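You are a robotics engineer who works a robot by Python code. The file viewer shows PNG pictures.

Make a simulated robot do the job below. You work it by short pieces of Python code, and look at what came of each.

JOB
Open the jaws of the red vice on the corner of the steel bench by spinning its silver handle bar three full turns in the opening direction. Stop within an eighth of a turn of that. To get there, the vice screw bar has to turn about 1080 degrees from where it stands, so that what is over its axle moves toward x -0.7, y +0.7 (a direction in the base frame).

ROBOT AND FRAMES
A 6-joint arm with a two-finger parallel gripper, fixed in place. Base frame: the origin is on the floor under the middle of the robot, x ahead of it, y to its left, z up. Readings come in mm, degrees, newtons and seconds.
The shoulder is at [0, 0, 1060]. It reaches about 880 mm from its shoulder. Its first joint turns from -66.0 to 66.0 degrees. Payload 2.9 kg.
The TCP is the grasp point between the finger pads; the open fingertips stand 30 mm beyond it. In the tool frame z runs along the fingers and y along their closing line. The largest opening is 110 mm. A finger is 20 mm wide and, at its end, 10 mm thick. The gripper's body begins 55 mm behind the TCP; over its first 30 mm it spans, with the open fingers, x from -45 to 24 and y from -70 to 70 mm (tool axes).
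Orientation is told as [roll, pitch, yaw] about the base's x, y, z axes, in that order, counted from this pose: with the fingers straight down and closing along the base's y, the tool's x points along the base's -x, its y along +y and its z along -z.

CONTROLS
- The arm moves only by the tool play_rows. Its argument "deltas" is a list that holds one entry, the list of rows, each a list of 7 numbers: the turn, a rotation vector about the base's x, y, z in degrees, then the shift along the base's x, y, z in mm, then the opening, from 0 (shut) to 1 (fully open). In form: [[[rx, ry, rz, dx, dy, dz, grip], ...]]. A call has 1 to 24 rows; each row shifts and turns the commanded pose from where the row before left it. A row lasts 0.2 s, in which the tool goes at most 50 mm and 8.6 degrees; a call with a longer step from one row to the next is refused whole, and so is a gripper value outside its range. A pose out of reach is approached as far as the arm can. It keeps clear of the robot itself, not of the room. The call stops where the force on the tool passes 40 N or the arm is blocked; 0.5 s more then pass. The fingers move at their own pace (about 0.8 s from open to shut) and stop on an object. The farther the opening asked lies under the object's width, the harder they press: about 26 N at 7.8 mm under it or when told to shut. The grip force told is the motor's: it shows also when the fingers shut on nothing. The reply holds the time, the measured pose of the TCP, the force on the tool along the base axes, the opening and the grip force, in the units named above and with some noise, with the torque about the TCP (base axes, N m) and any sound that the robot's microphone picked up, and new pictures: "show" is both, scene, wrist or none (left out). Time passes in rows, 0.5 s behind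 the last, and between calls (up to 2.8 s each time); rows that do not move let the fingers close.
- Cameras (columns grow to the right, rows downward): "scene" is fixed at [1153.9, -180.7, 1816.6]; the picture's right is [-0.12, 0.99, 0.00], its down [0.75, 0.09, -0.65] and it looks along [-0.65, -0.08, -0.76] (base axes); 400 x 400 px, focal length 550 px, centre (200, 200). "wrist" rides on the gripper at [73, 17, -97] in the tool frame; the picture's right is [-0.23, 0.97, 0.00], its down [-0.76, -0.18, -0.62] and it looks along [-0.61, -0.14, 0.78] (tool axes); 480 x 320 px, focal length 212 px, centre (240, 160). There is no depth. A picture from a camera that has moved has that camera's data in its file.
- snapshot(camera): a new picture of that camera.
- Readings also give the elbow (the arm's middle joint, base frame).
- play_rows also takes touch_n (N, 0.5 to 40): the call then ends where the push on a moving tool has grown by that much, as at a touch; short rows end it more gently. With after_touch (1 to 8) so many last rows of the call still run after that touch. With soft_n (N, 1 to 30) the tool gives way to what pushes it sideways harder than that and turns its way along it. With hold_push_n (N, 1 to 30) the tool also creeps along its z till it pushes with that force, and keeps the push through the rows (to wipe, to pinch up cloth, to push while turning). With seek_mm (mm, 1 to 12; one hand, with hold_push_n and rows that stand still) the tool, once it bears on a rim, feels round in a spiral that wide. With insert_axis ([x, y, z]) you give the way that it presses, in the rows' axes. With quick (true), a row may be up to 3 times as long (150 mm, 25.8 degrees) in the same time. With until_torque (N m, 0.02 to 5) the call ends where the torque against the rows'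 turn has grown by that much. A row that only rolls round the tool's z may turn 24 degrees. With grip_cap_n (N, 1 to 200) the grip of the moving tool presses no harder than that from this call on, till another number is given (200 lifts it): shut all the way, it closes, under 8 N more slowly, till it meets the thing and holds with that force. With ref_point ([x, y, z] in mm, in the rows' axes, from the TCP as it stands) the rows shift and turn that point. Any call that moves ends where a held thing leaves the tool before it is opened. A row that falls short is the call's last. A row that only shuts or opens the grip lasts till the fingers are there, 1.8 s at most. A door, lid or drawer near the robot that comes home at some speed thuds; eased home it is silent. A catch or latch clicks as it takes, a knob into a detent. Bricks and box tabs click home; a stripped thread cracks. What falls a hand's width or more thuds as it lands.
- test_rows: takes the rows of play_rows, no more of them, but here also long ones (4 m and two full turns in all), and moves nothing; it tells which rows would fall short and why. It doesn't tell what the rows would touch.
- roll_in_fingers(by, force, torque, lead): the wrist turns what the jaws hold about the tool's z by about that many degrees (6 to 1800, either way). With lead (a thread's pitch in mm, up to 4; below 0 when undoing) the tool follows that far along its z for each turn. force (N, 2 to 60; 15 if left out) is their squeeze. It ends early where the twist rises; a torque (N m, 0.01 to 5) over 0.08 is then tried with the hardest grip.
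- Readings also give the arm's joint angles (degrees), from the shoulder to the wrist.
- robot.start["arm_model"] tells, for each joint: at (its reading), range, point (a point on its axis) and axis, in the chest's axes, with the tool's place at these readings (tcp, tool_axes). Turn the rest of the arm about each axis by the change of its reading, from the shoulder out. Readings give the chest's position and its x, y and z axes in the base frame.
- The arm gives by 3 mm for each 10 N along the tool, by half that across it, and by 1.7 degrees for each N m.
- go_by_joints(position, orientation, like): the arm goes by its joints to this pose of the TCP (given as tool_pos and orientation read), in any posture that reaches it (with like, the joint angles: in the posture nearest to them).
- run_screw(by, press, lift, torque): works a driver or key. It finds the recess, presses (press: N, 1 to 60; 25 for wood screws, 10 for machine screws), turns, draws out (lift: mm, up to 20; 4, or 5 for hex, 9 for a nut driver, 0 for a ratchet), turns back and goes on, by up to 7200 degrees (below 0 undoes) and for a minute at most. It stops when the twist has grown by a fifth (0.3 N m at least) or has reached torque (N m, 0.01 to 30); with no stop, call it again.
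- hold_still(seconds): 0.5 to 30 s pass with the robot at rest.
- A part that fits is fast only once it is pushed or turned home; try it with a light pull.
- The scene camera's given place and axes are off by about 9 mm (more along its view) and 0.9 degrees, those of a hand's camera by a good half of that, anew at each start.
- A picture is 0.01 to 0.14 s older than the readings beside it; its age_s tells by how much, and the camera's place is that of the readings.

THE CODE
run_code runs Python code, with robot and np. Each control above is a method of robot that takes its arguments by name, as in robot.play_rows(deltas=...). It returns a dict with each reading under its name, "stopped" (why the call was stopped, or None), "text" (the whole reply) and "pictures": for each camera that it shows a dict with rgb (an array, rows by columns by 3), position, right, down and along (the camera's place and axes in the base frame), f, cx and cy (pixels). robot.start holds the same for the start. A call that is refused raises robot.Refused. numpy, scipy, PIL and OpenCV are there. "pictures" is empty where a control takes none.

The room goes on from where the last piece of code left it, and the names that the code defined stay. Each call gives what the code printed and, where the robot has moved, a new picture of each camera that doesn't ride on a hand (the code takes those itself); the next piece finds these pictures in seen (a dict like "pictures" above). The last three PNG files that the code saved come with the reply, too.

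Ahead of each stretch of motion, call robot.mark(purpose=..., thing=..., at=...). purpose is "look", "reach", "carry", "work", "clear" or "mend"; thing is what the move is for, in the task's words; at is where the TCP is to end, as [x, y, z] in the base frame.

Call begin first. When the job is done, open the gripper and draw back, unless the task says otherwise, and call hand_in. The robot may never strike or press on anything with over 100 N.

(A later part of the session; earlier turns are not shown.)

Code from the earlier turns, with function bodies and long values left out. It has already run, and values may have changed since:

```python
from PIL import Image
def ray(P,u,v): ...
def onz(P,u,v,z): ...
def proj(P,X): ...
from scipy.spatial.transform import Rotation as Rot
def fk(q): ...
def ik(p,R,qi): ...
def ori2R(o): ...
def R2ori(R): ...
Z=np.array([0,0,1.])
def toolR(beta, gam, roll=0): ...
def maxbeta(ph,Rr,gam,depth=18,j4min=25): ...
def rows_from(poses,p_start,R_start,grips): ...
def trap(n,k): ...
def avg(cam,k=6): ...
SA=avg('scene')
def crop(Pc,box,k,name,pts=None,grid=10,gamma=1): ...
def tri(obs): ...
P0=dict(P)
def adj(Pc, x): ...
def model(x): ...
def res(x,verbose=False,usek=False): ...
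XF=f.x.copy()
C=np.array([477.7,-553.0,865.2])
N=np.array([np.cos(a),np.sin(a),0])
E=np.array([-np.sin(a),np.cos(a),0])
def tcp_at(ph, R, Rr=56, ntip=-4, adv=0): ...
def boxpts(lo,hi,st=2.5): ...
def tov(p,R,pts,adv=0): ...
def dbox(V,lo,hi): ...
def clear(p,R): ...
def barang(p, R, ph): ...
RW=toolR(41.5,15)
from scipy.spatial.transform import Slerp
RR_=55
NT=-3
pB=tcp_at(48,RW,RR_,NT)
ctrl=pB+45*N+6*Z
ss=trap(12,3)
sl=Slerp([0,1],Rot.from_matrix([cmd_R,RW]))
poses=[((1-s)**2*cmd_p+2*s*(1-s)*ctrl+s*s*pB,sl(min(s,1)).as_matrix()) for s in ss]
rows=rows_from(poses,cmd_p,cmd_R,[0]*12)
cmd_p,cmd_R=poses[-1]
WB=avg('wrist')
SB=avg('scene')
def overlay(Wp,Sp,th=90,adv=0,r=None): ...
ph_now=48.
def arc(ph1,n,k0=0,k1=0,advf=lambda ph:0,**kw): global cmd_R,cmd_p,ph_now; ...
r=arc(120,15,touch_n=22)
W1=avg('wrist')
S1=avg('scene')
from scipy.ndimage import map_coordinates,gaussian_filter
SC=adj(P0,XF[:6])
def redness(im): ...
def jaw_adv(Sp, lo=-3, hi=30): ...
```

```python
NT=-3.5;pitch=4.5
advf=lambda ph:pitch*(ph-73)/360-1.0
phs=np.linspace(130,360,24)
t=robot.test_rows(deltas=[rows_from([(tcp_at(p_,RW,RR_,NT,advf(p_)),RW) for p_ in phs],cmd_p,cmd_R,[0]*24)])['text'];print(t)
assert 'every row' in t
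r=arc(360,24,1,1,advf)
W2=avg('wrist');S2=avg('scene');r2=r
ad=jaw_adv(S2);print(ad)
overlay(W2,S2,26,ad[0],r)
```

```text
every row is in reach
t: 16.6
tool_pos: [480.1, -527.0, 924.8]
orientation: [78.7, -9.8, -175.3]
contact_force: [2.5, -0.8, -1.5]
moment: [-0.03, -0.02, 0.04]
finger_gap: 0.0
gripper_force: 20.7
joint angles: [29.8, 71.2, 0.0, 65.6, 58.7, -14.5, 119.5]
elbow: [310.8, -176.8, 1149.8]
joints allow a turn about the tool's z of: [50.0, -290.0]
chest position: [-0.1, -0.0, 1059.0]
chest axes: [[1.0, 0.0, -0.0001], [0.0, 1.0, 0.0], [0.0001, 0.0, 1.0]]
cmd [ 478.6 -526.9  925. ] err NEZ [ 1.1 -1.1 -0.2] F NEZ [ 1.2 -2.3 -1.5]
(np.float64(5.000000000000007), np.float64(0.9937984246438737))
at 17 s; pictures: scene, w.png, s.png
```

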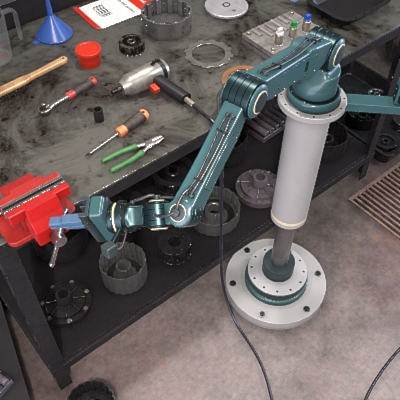

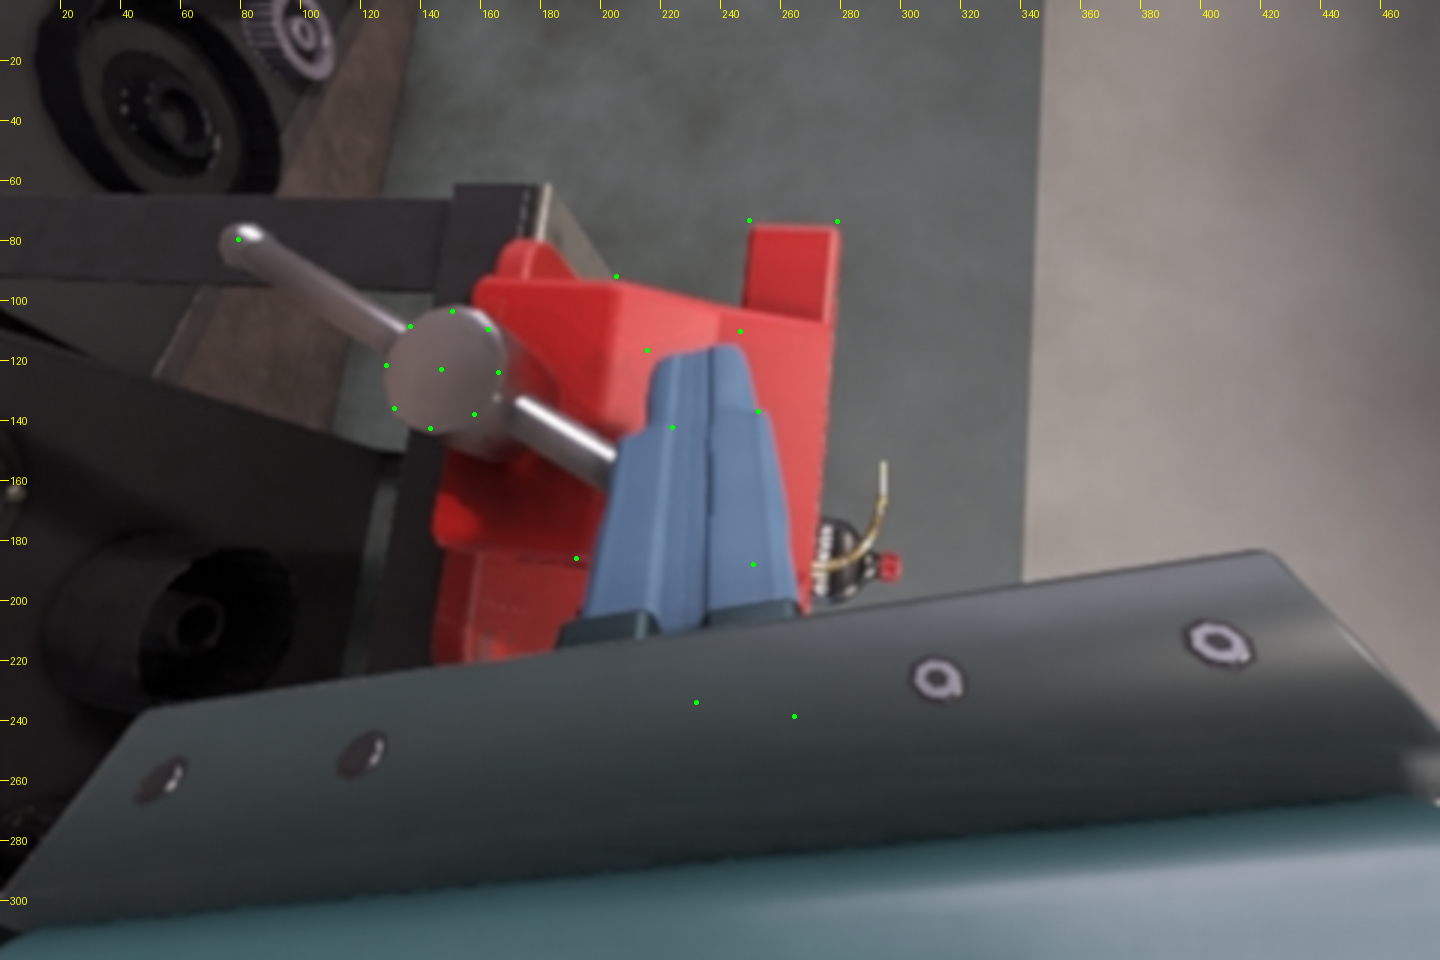

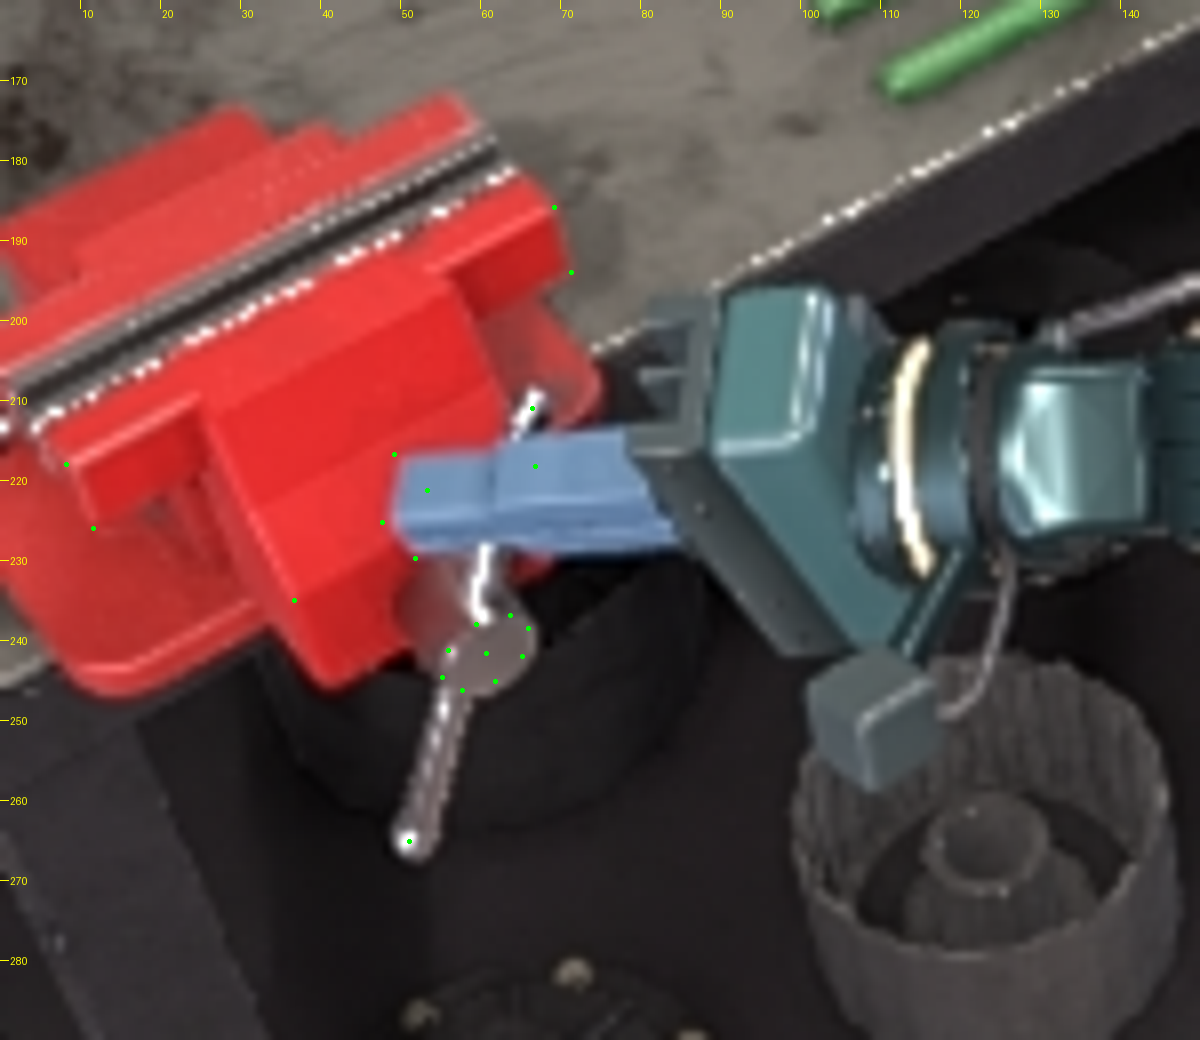

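```python
pitch=6.0
r=arc(755,24,1,1,advf)
W3=avg('wrist');S3=avg('scene');r3=r
ad=jaw_adv(S3);print(ad)
overlay(W3,S3,57,ad[0],r)
```

```text
t: 21.8
tool_pos: [462.0, -498.7, 917.2]
orientation: [78.7, -9.9, -175.5]
contact_force: [0.3, -0.6, 0.6]
moment: [-0.01, 0.02, 0.02]
finger_gap: 0.0
gripper_force: 20.3
joint angles: [28.0, 68.9, 0.0, 75.0, 62.0, -16.8, 126.7]
elbow: [312.6, -167.4, 1165.3]
joints allow a turn about the tool's z of: [40.0, -290.0]
chest position: [-0.2, -0.0, 1059.0]
chest axes: [[1.0, 0.0, 0.0], [0.0, 1.0, 0.0], [0.0, 0.0, 1.0]]
cmd [ 461.8 -499.1  915. ] err NEZ [0.4 0.2 2.2] F NEZ [-0.2 -0.6  0.6]
(np.float64(11.400000000000013), np.float64(0.9955573944830419))
at 22 s; pictures: scene, w.png, s.png
```

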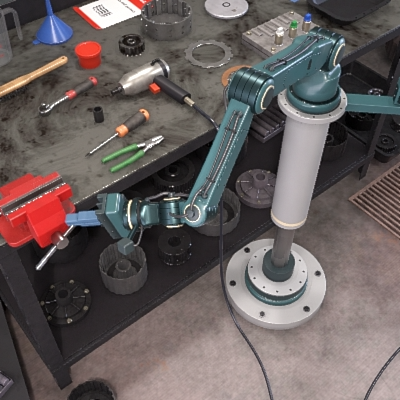

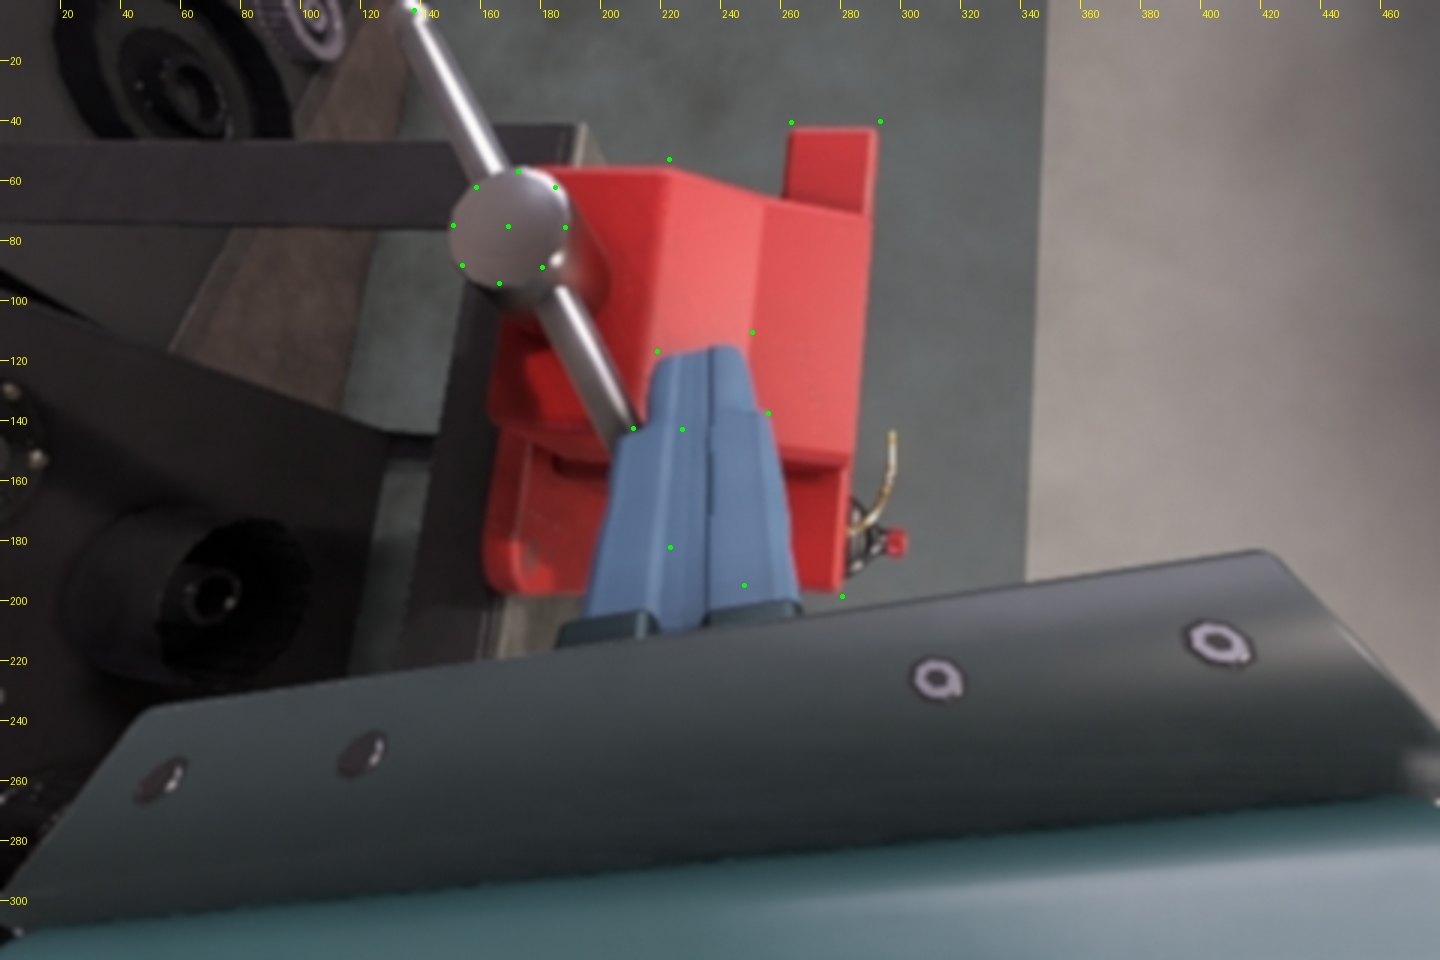

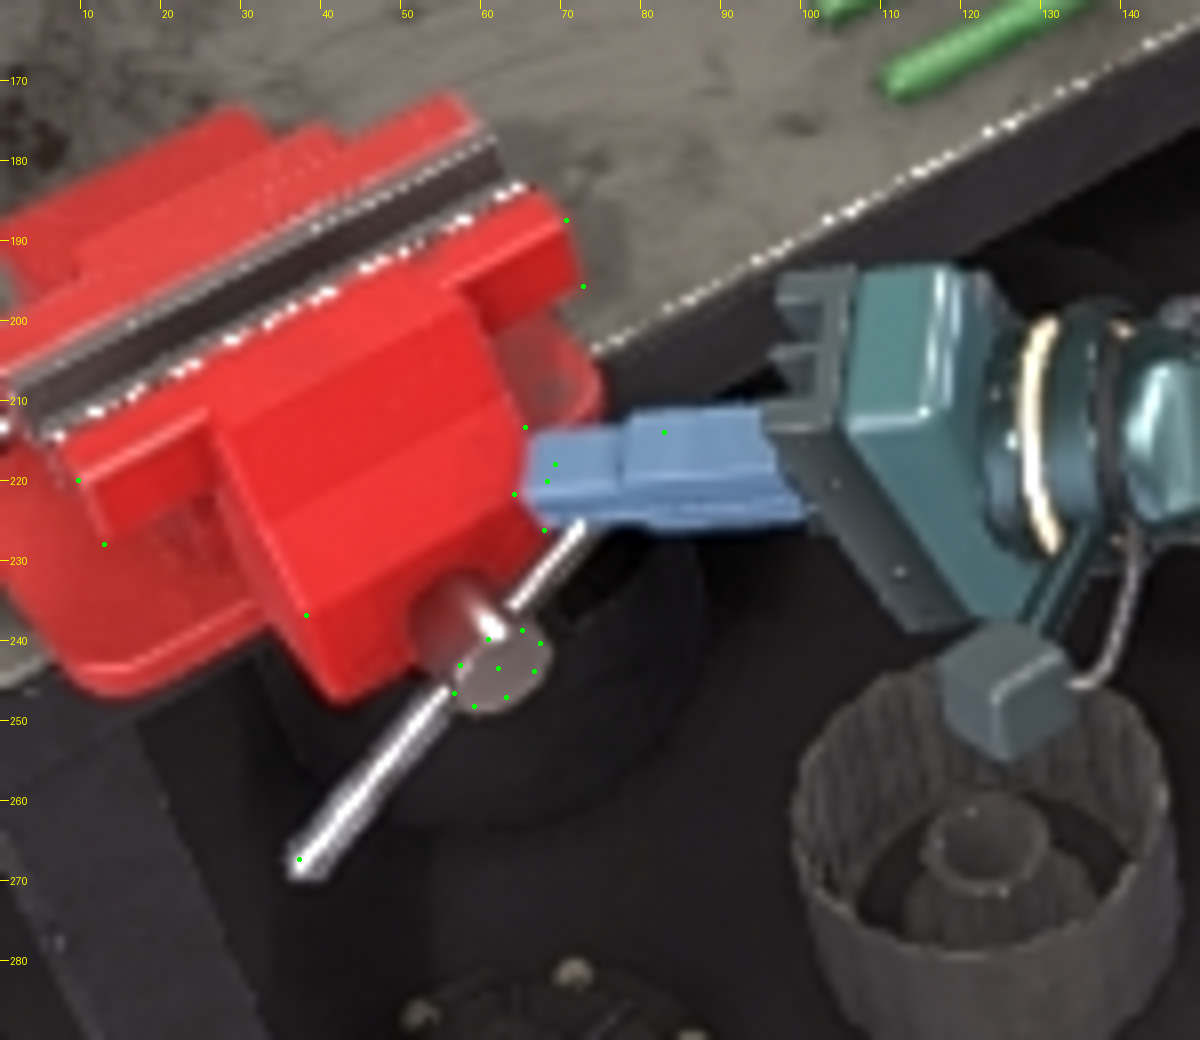

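```python
r=arc(1155,24,1,2,advf)
W4=avg('wrist');S4=avg('scene');r4=r
ad=jaw_adv(S4);print(ad)
overlay(W4,S4,90,ad[0],r)
```

```text
t: 27.0
tool_pos: [451.5, -479.4, 887.0]
orientation: [78.8, -9.9, -175.5]
contact_force: [0.4, -0.4, 2.1]
moment: [-0.04, 0.01, 0.01]
finger_gap: 0.0
gripper_force: 20.0
joint angles: [26.5, 71.2, 0.0, 78.6, 64.8, -18.4, 132.9]
elbow: [317.1, -159.1, 1149.3]
joints allow a turn about the tool's z of: [40.0, -300.0]
chest position: [-0.2, -0.0, 1059.0]
chest axes: [[1.0, 0.0, 0.0], [0.0, 1.0, 0.0], [0.0, 0.0, 1.0]]
cmd [ 451.4 -479.1  884.2] err NEZ [-0.1 -0.3  2.8] F NEZ [ 0.  -0.6  2.1]
(np.float64(18.000000000000018), np.float64(0.9941042221920172))
at 27 s; pictures: scene, w.png, s.png
```

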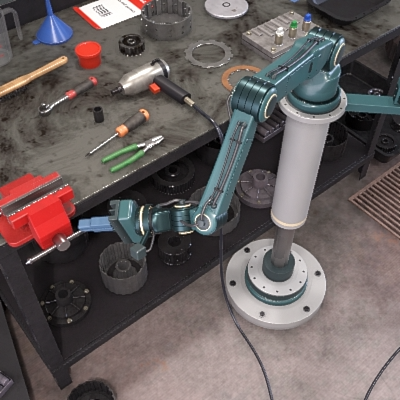

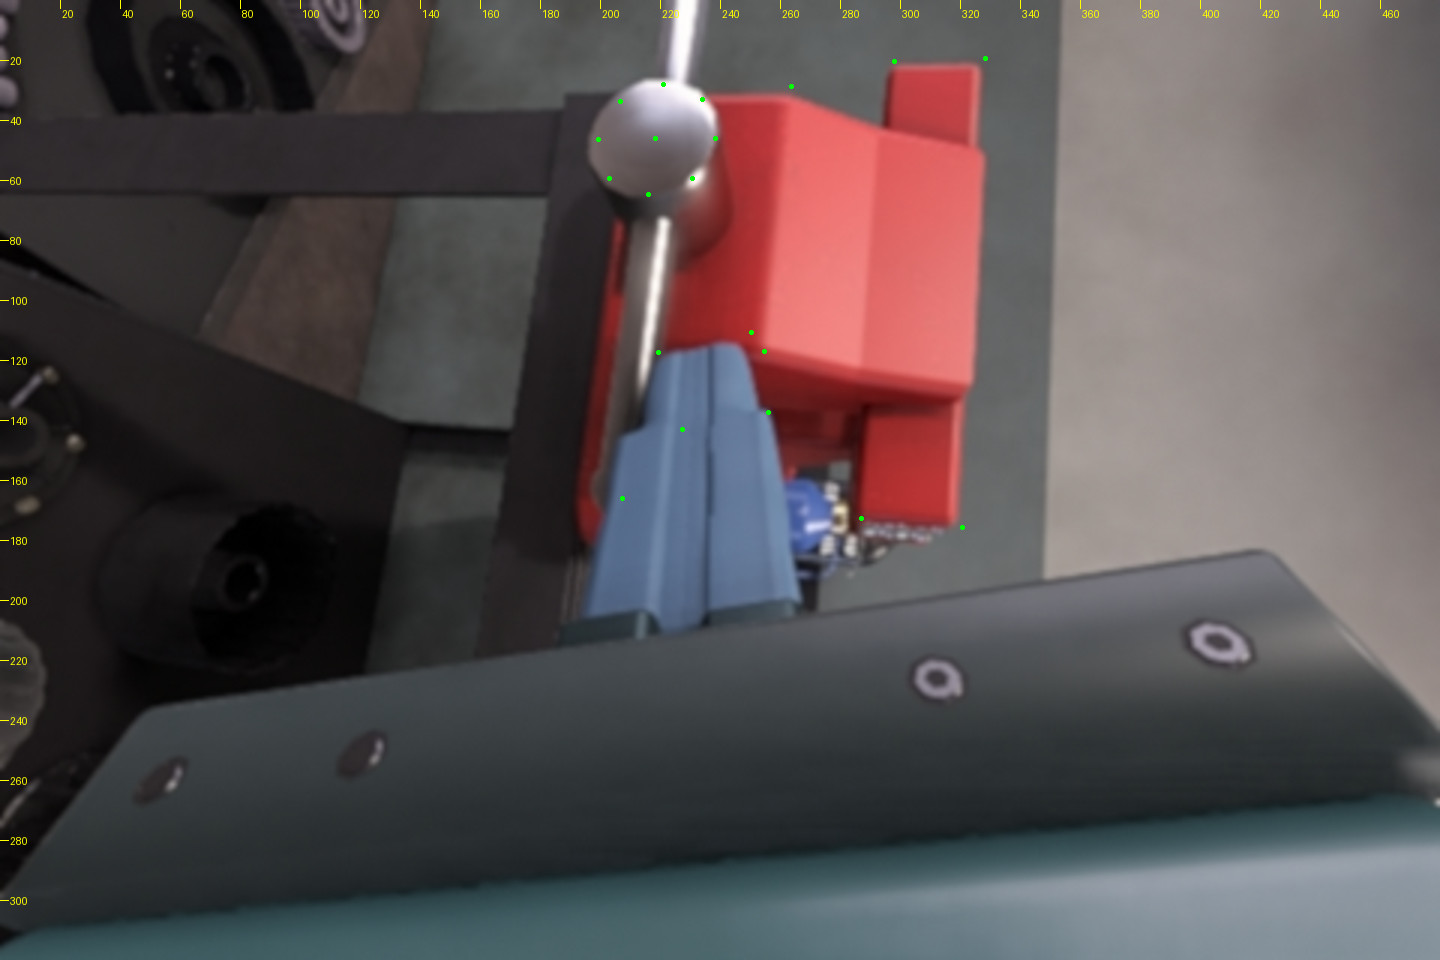

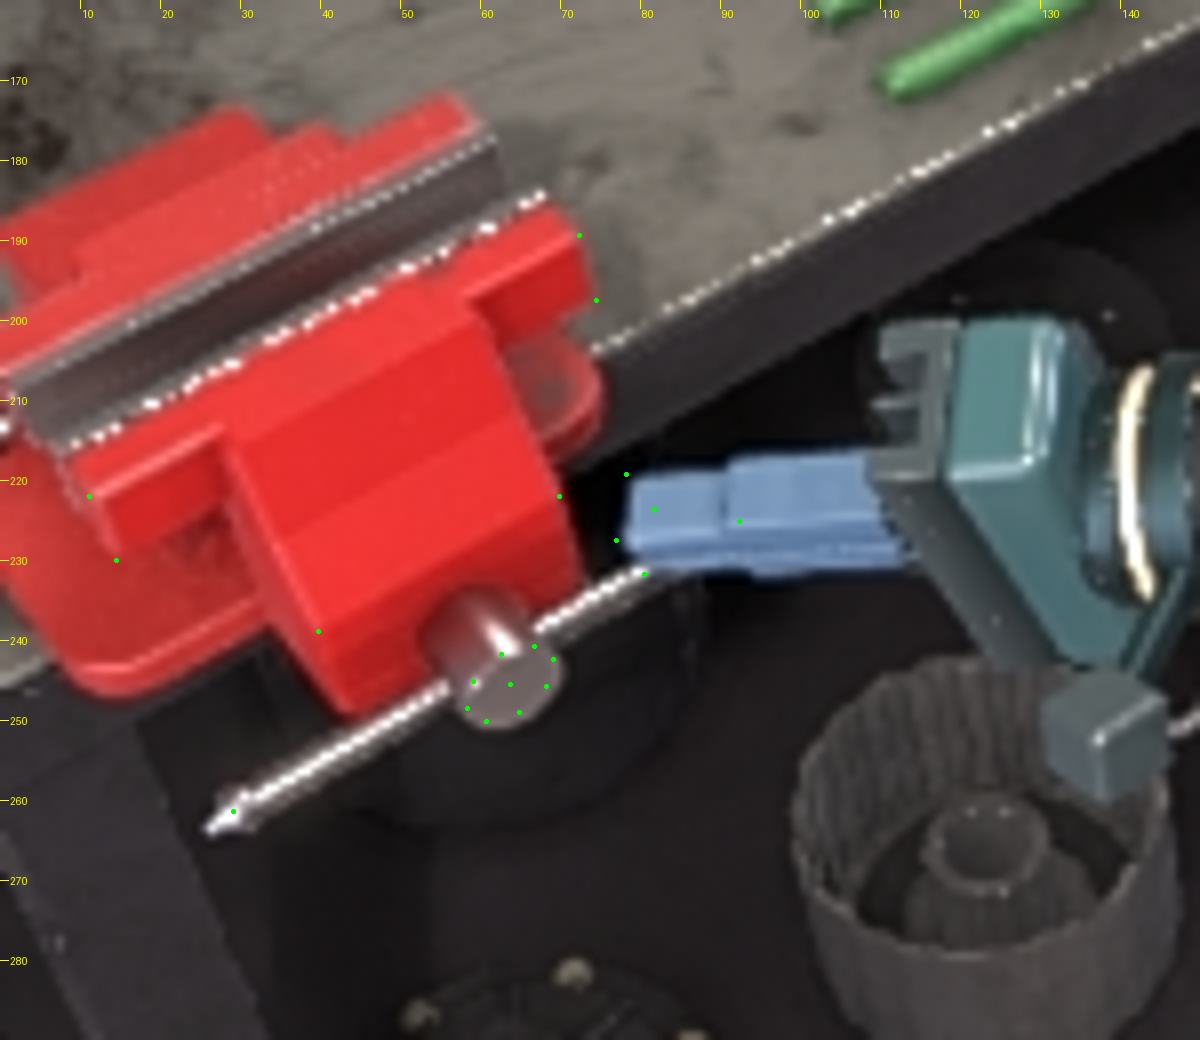

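```python
pE=cmd_p+110*N+75*E+50*Z
ctrl=cmd_p+35*N+25*E+35*Z
ss=trap(10,2)
poses=[((1-s)**2*cmd_p+2*s*(1-s)*ctrl+s*s*pE,RW) for s in ss]
tipn=[tov(p,R,np.array([[0,0,30.]]),18)[0] for p,R in poses];print(tipn)
gr=[1 if t[0]>35 else 0 for t in tipn];print(gr)
rows=rows_from(poses,cmd_p,cmd_R,gr)
t=robot.test_rows(deltas=[rows])['text'];print(t);assert 'every row' in t
robot.mark(purpose='clear',thing='silver handle bar of the red vice',at=[float(x) for x in pE])
r=robot.play_rows(deltas=[rows]);print(r['text']);cmd_p=pE
W5=avg('wrist');S5=avg('scene')
ad=jaw_adv(S5);print(ad)
overlay(W5,S5,90,ad[0])
Image.fromarray(np.hstack([P0['rgb'],S5['rgb']])).resize((1600,800),Image.BICUBIC).save('cmp.png')
```

```text
[array([-1.5, 51.4, 16.1]), array([ 4.9, 55.9, 21.6]), array([15.5, 63.4, 29.5]), array([27.4, 71.6, 36.6]), array([40.5, 80.6, 43.2]), array([54.9, 90.3, 49.1]), array([ 70.5, 100.9,  54.5]), array([ 87.4, 112.2,  59.1]), array([ 99.4, 120.2,  61.9]), array([105.5, 124.3,  63.2])]
[0, 0, 0, 0, 1, 1, 1, 1, 1, 1]
every row is in reach
t: 29.2
tool_pos: [476.6, -347.8, 935.1]
orientation: [78.6, -9.8, -175.7]
contact_force: [0.5, -0.6, 0.4]
moment: [-0.01, 0.03, 0.03]
finger_gap: 109.8
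gripper_force: 0.0
joint angles: [11.1, 63.0, 0.0, 89.9, 73.8, -6.6, 140.7]
elbow: [332.3, -64.4, 1201.2]
joints allow a turn about the tool's z of: [30.0, -310.0]
chest position: [-0.2, -0.0, 1059.0]
chest axes: [[1.0, 0.0, 0.0], [0.0, 1.0, 0.0], [0.0, 0.0, 1.0]]
(np.float64(18.000000000000018), np.float64(0.99385987371219))
at 29 s; pictures: scene, w.png, s.png, cmp.png
```

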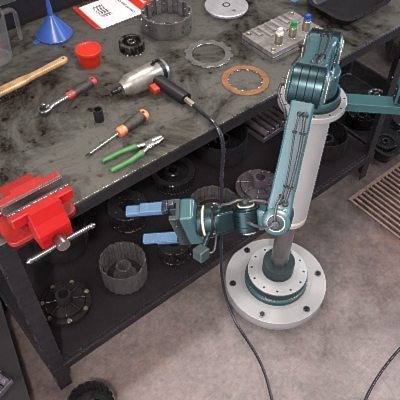

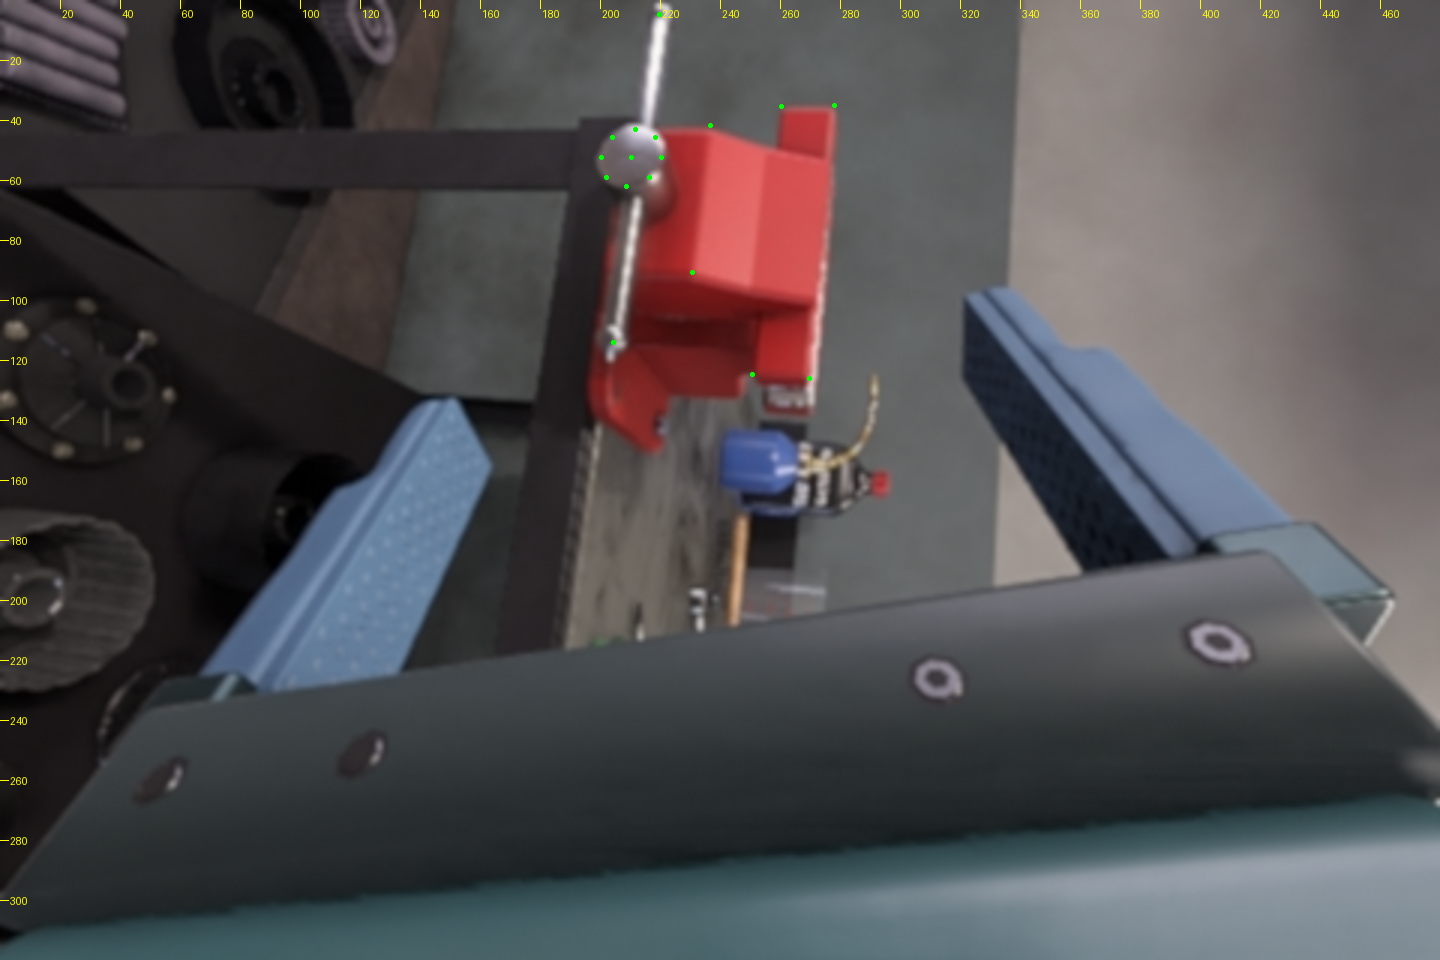

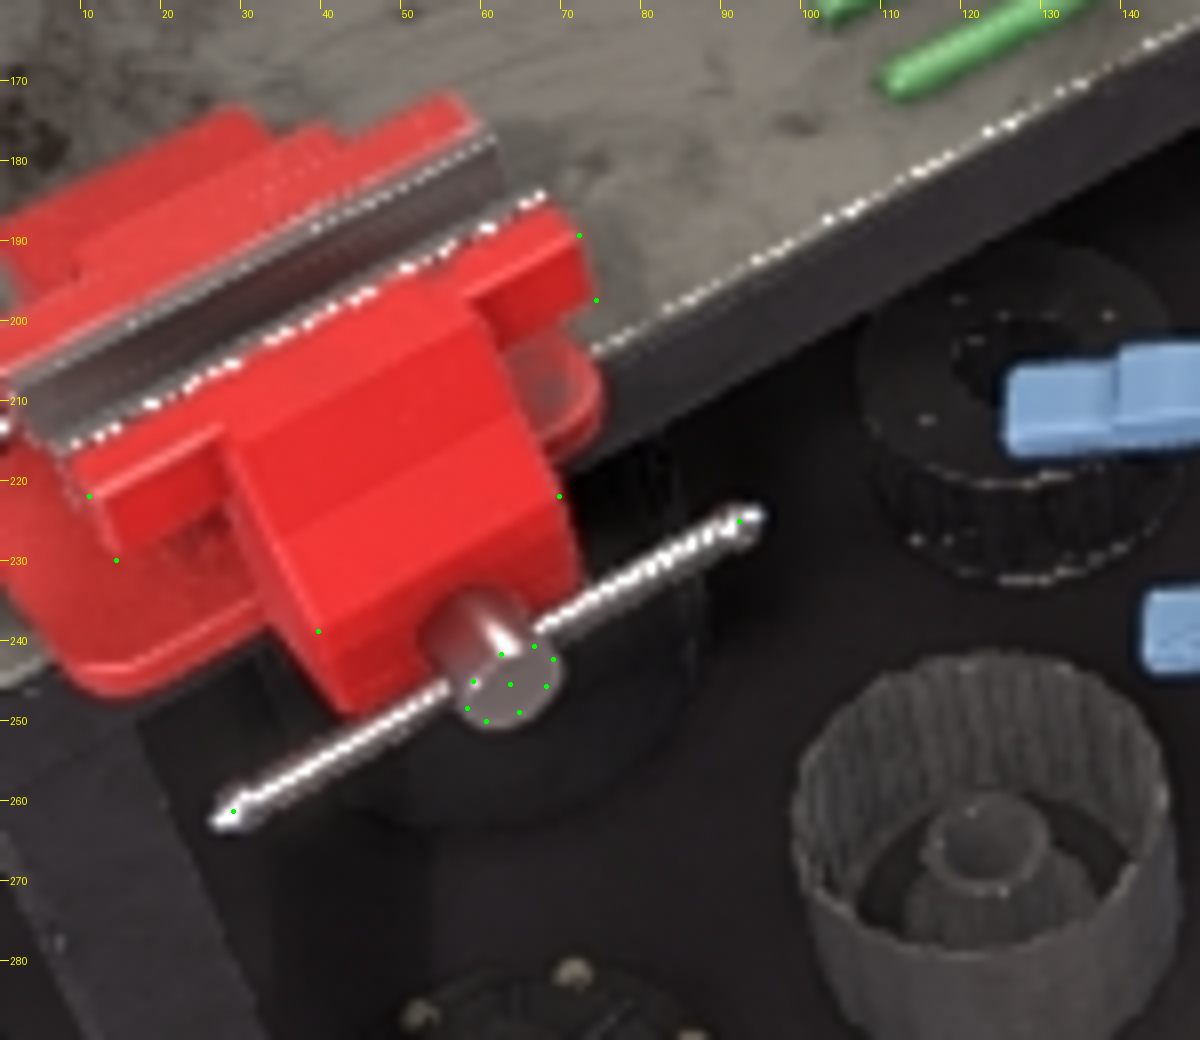

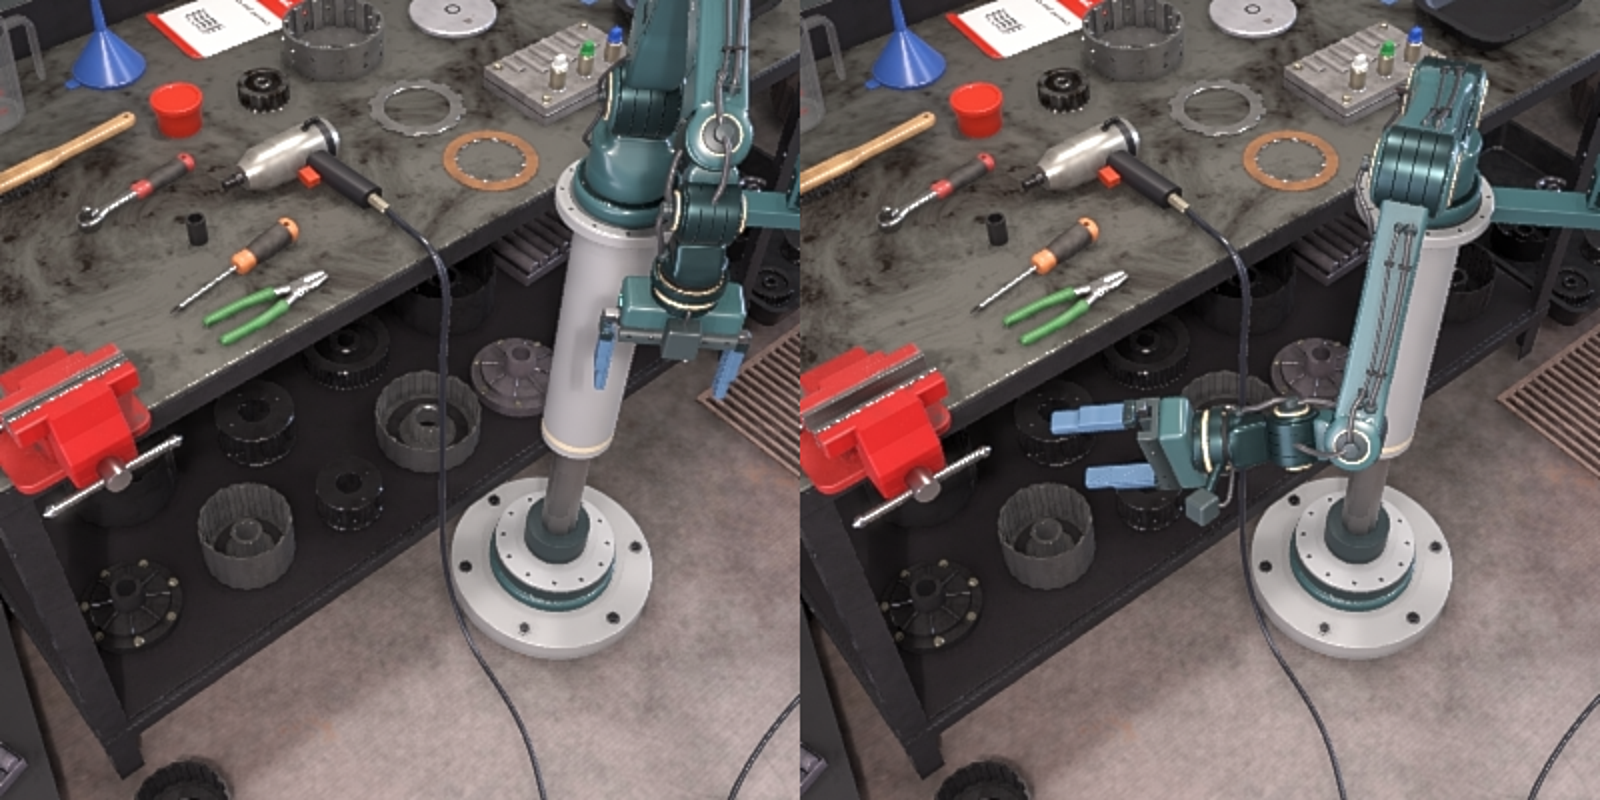

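Request:
hand_in()

```text
Handed in.
```

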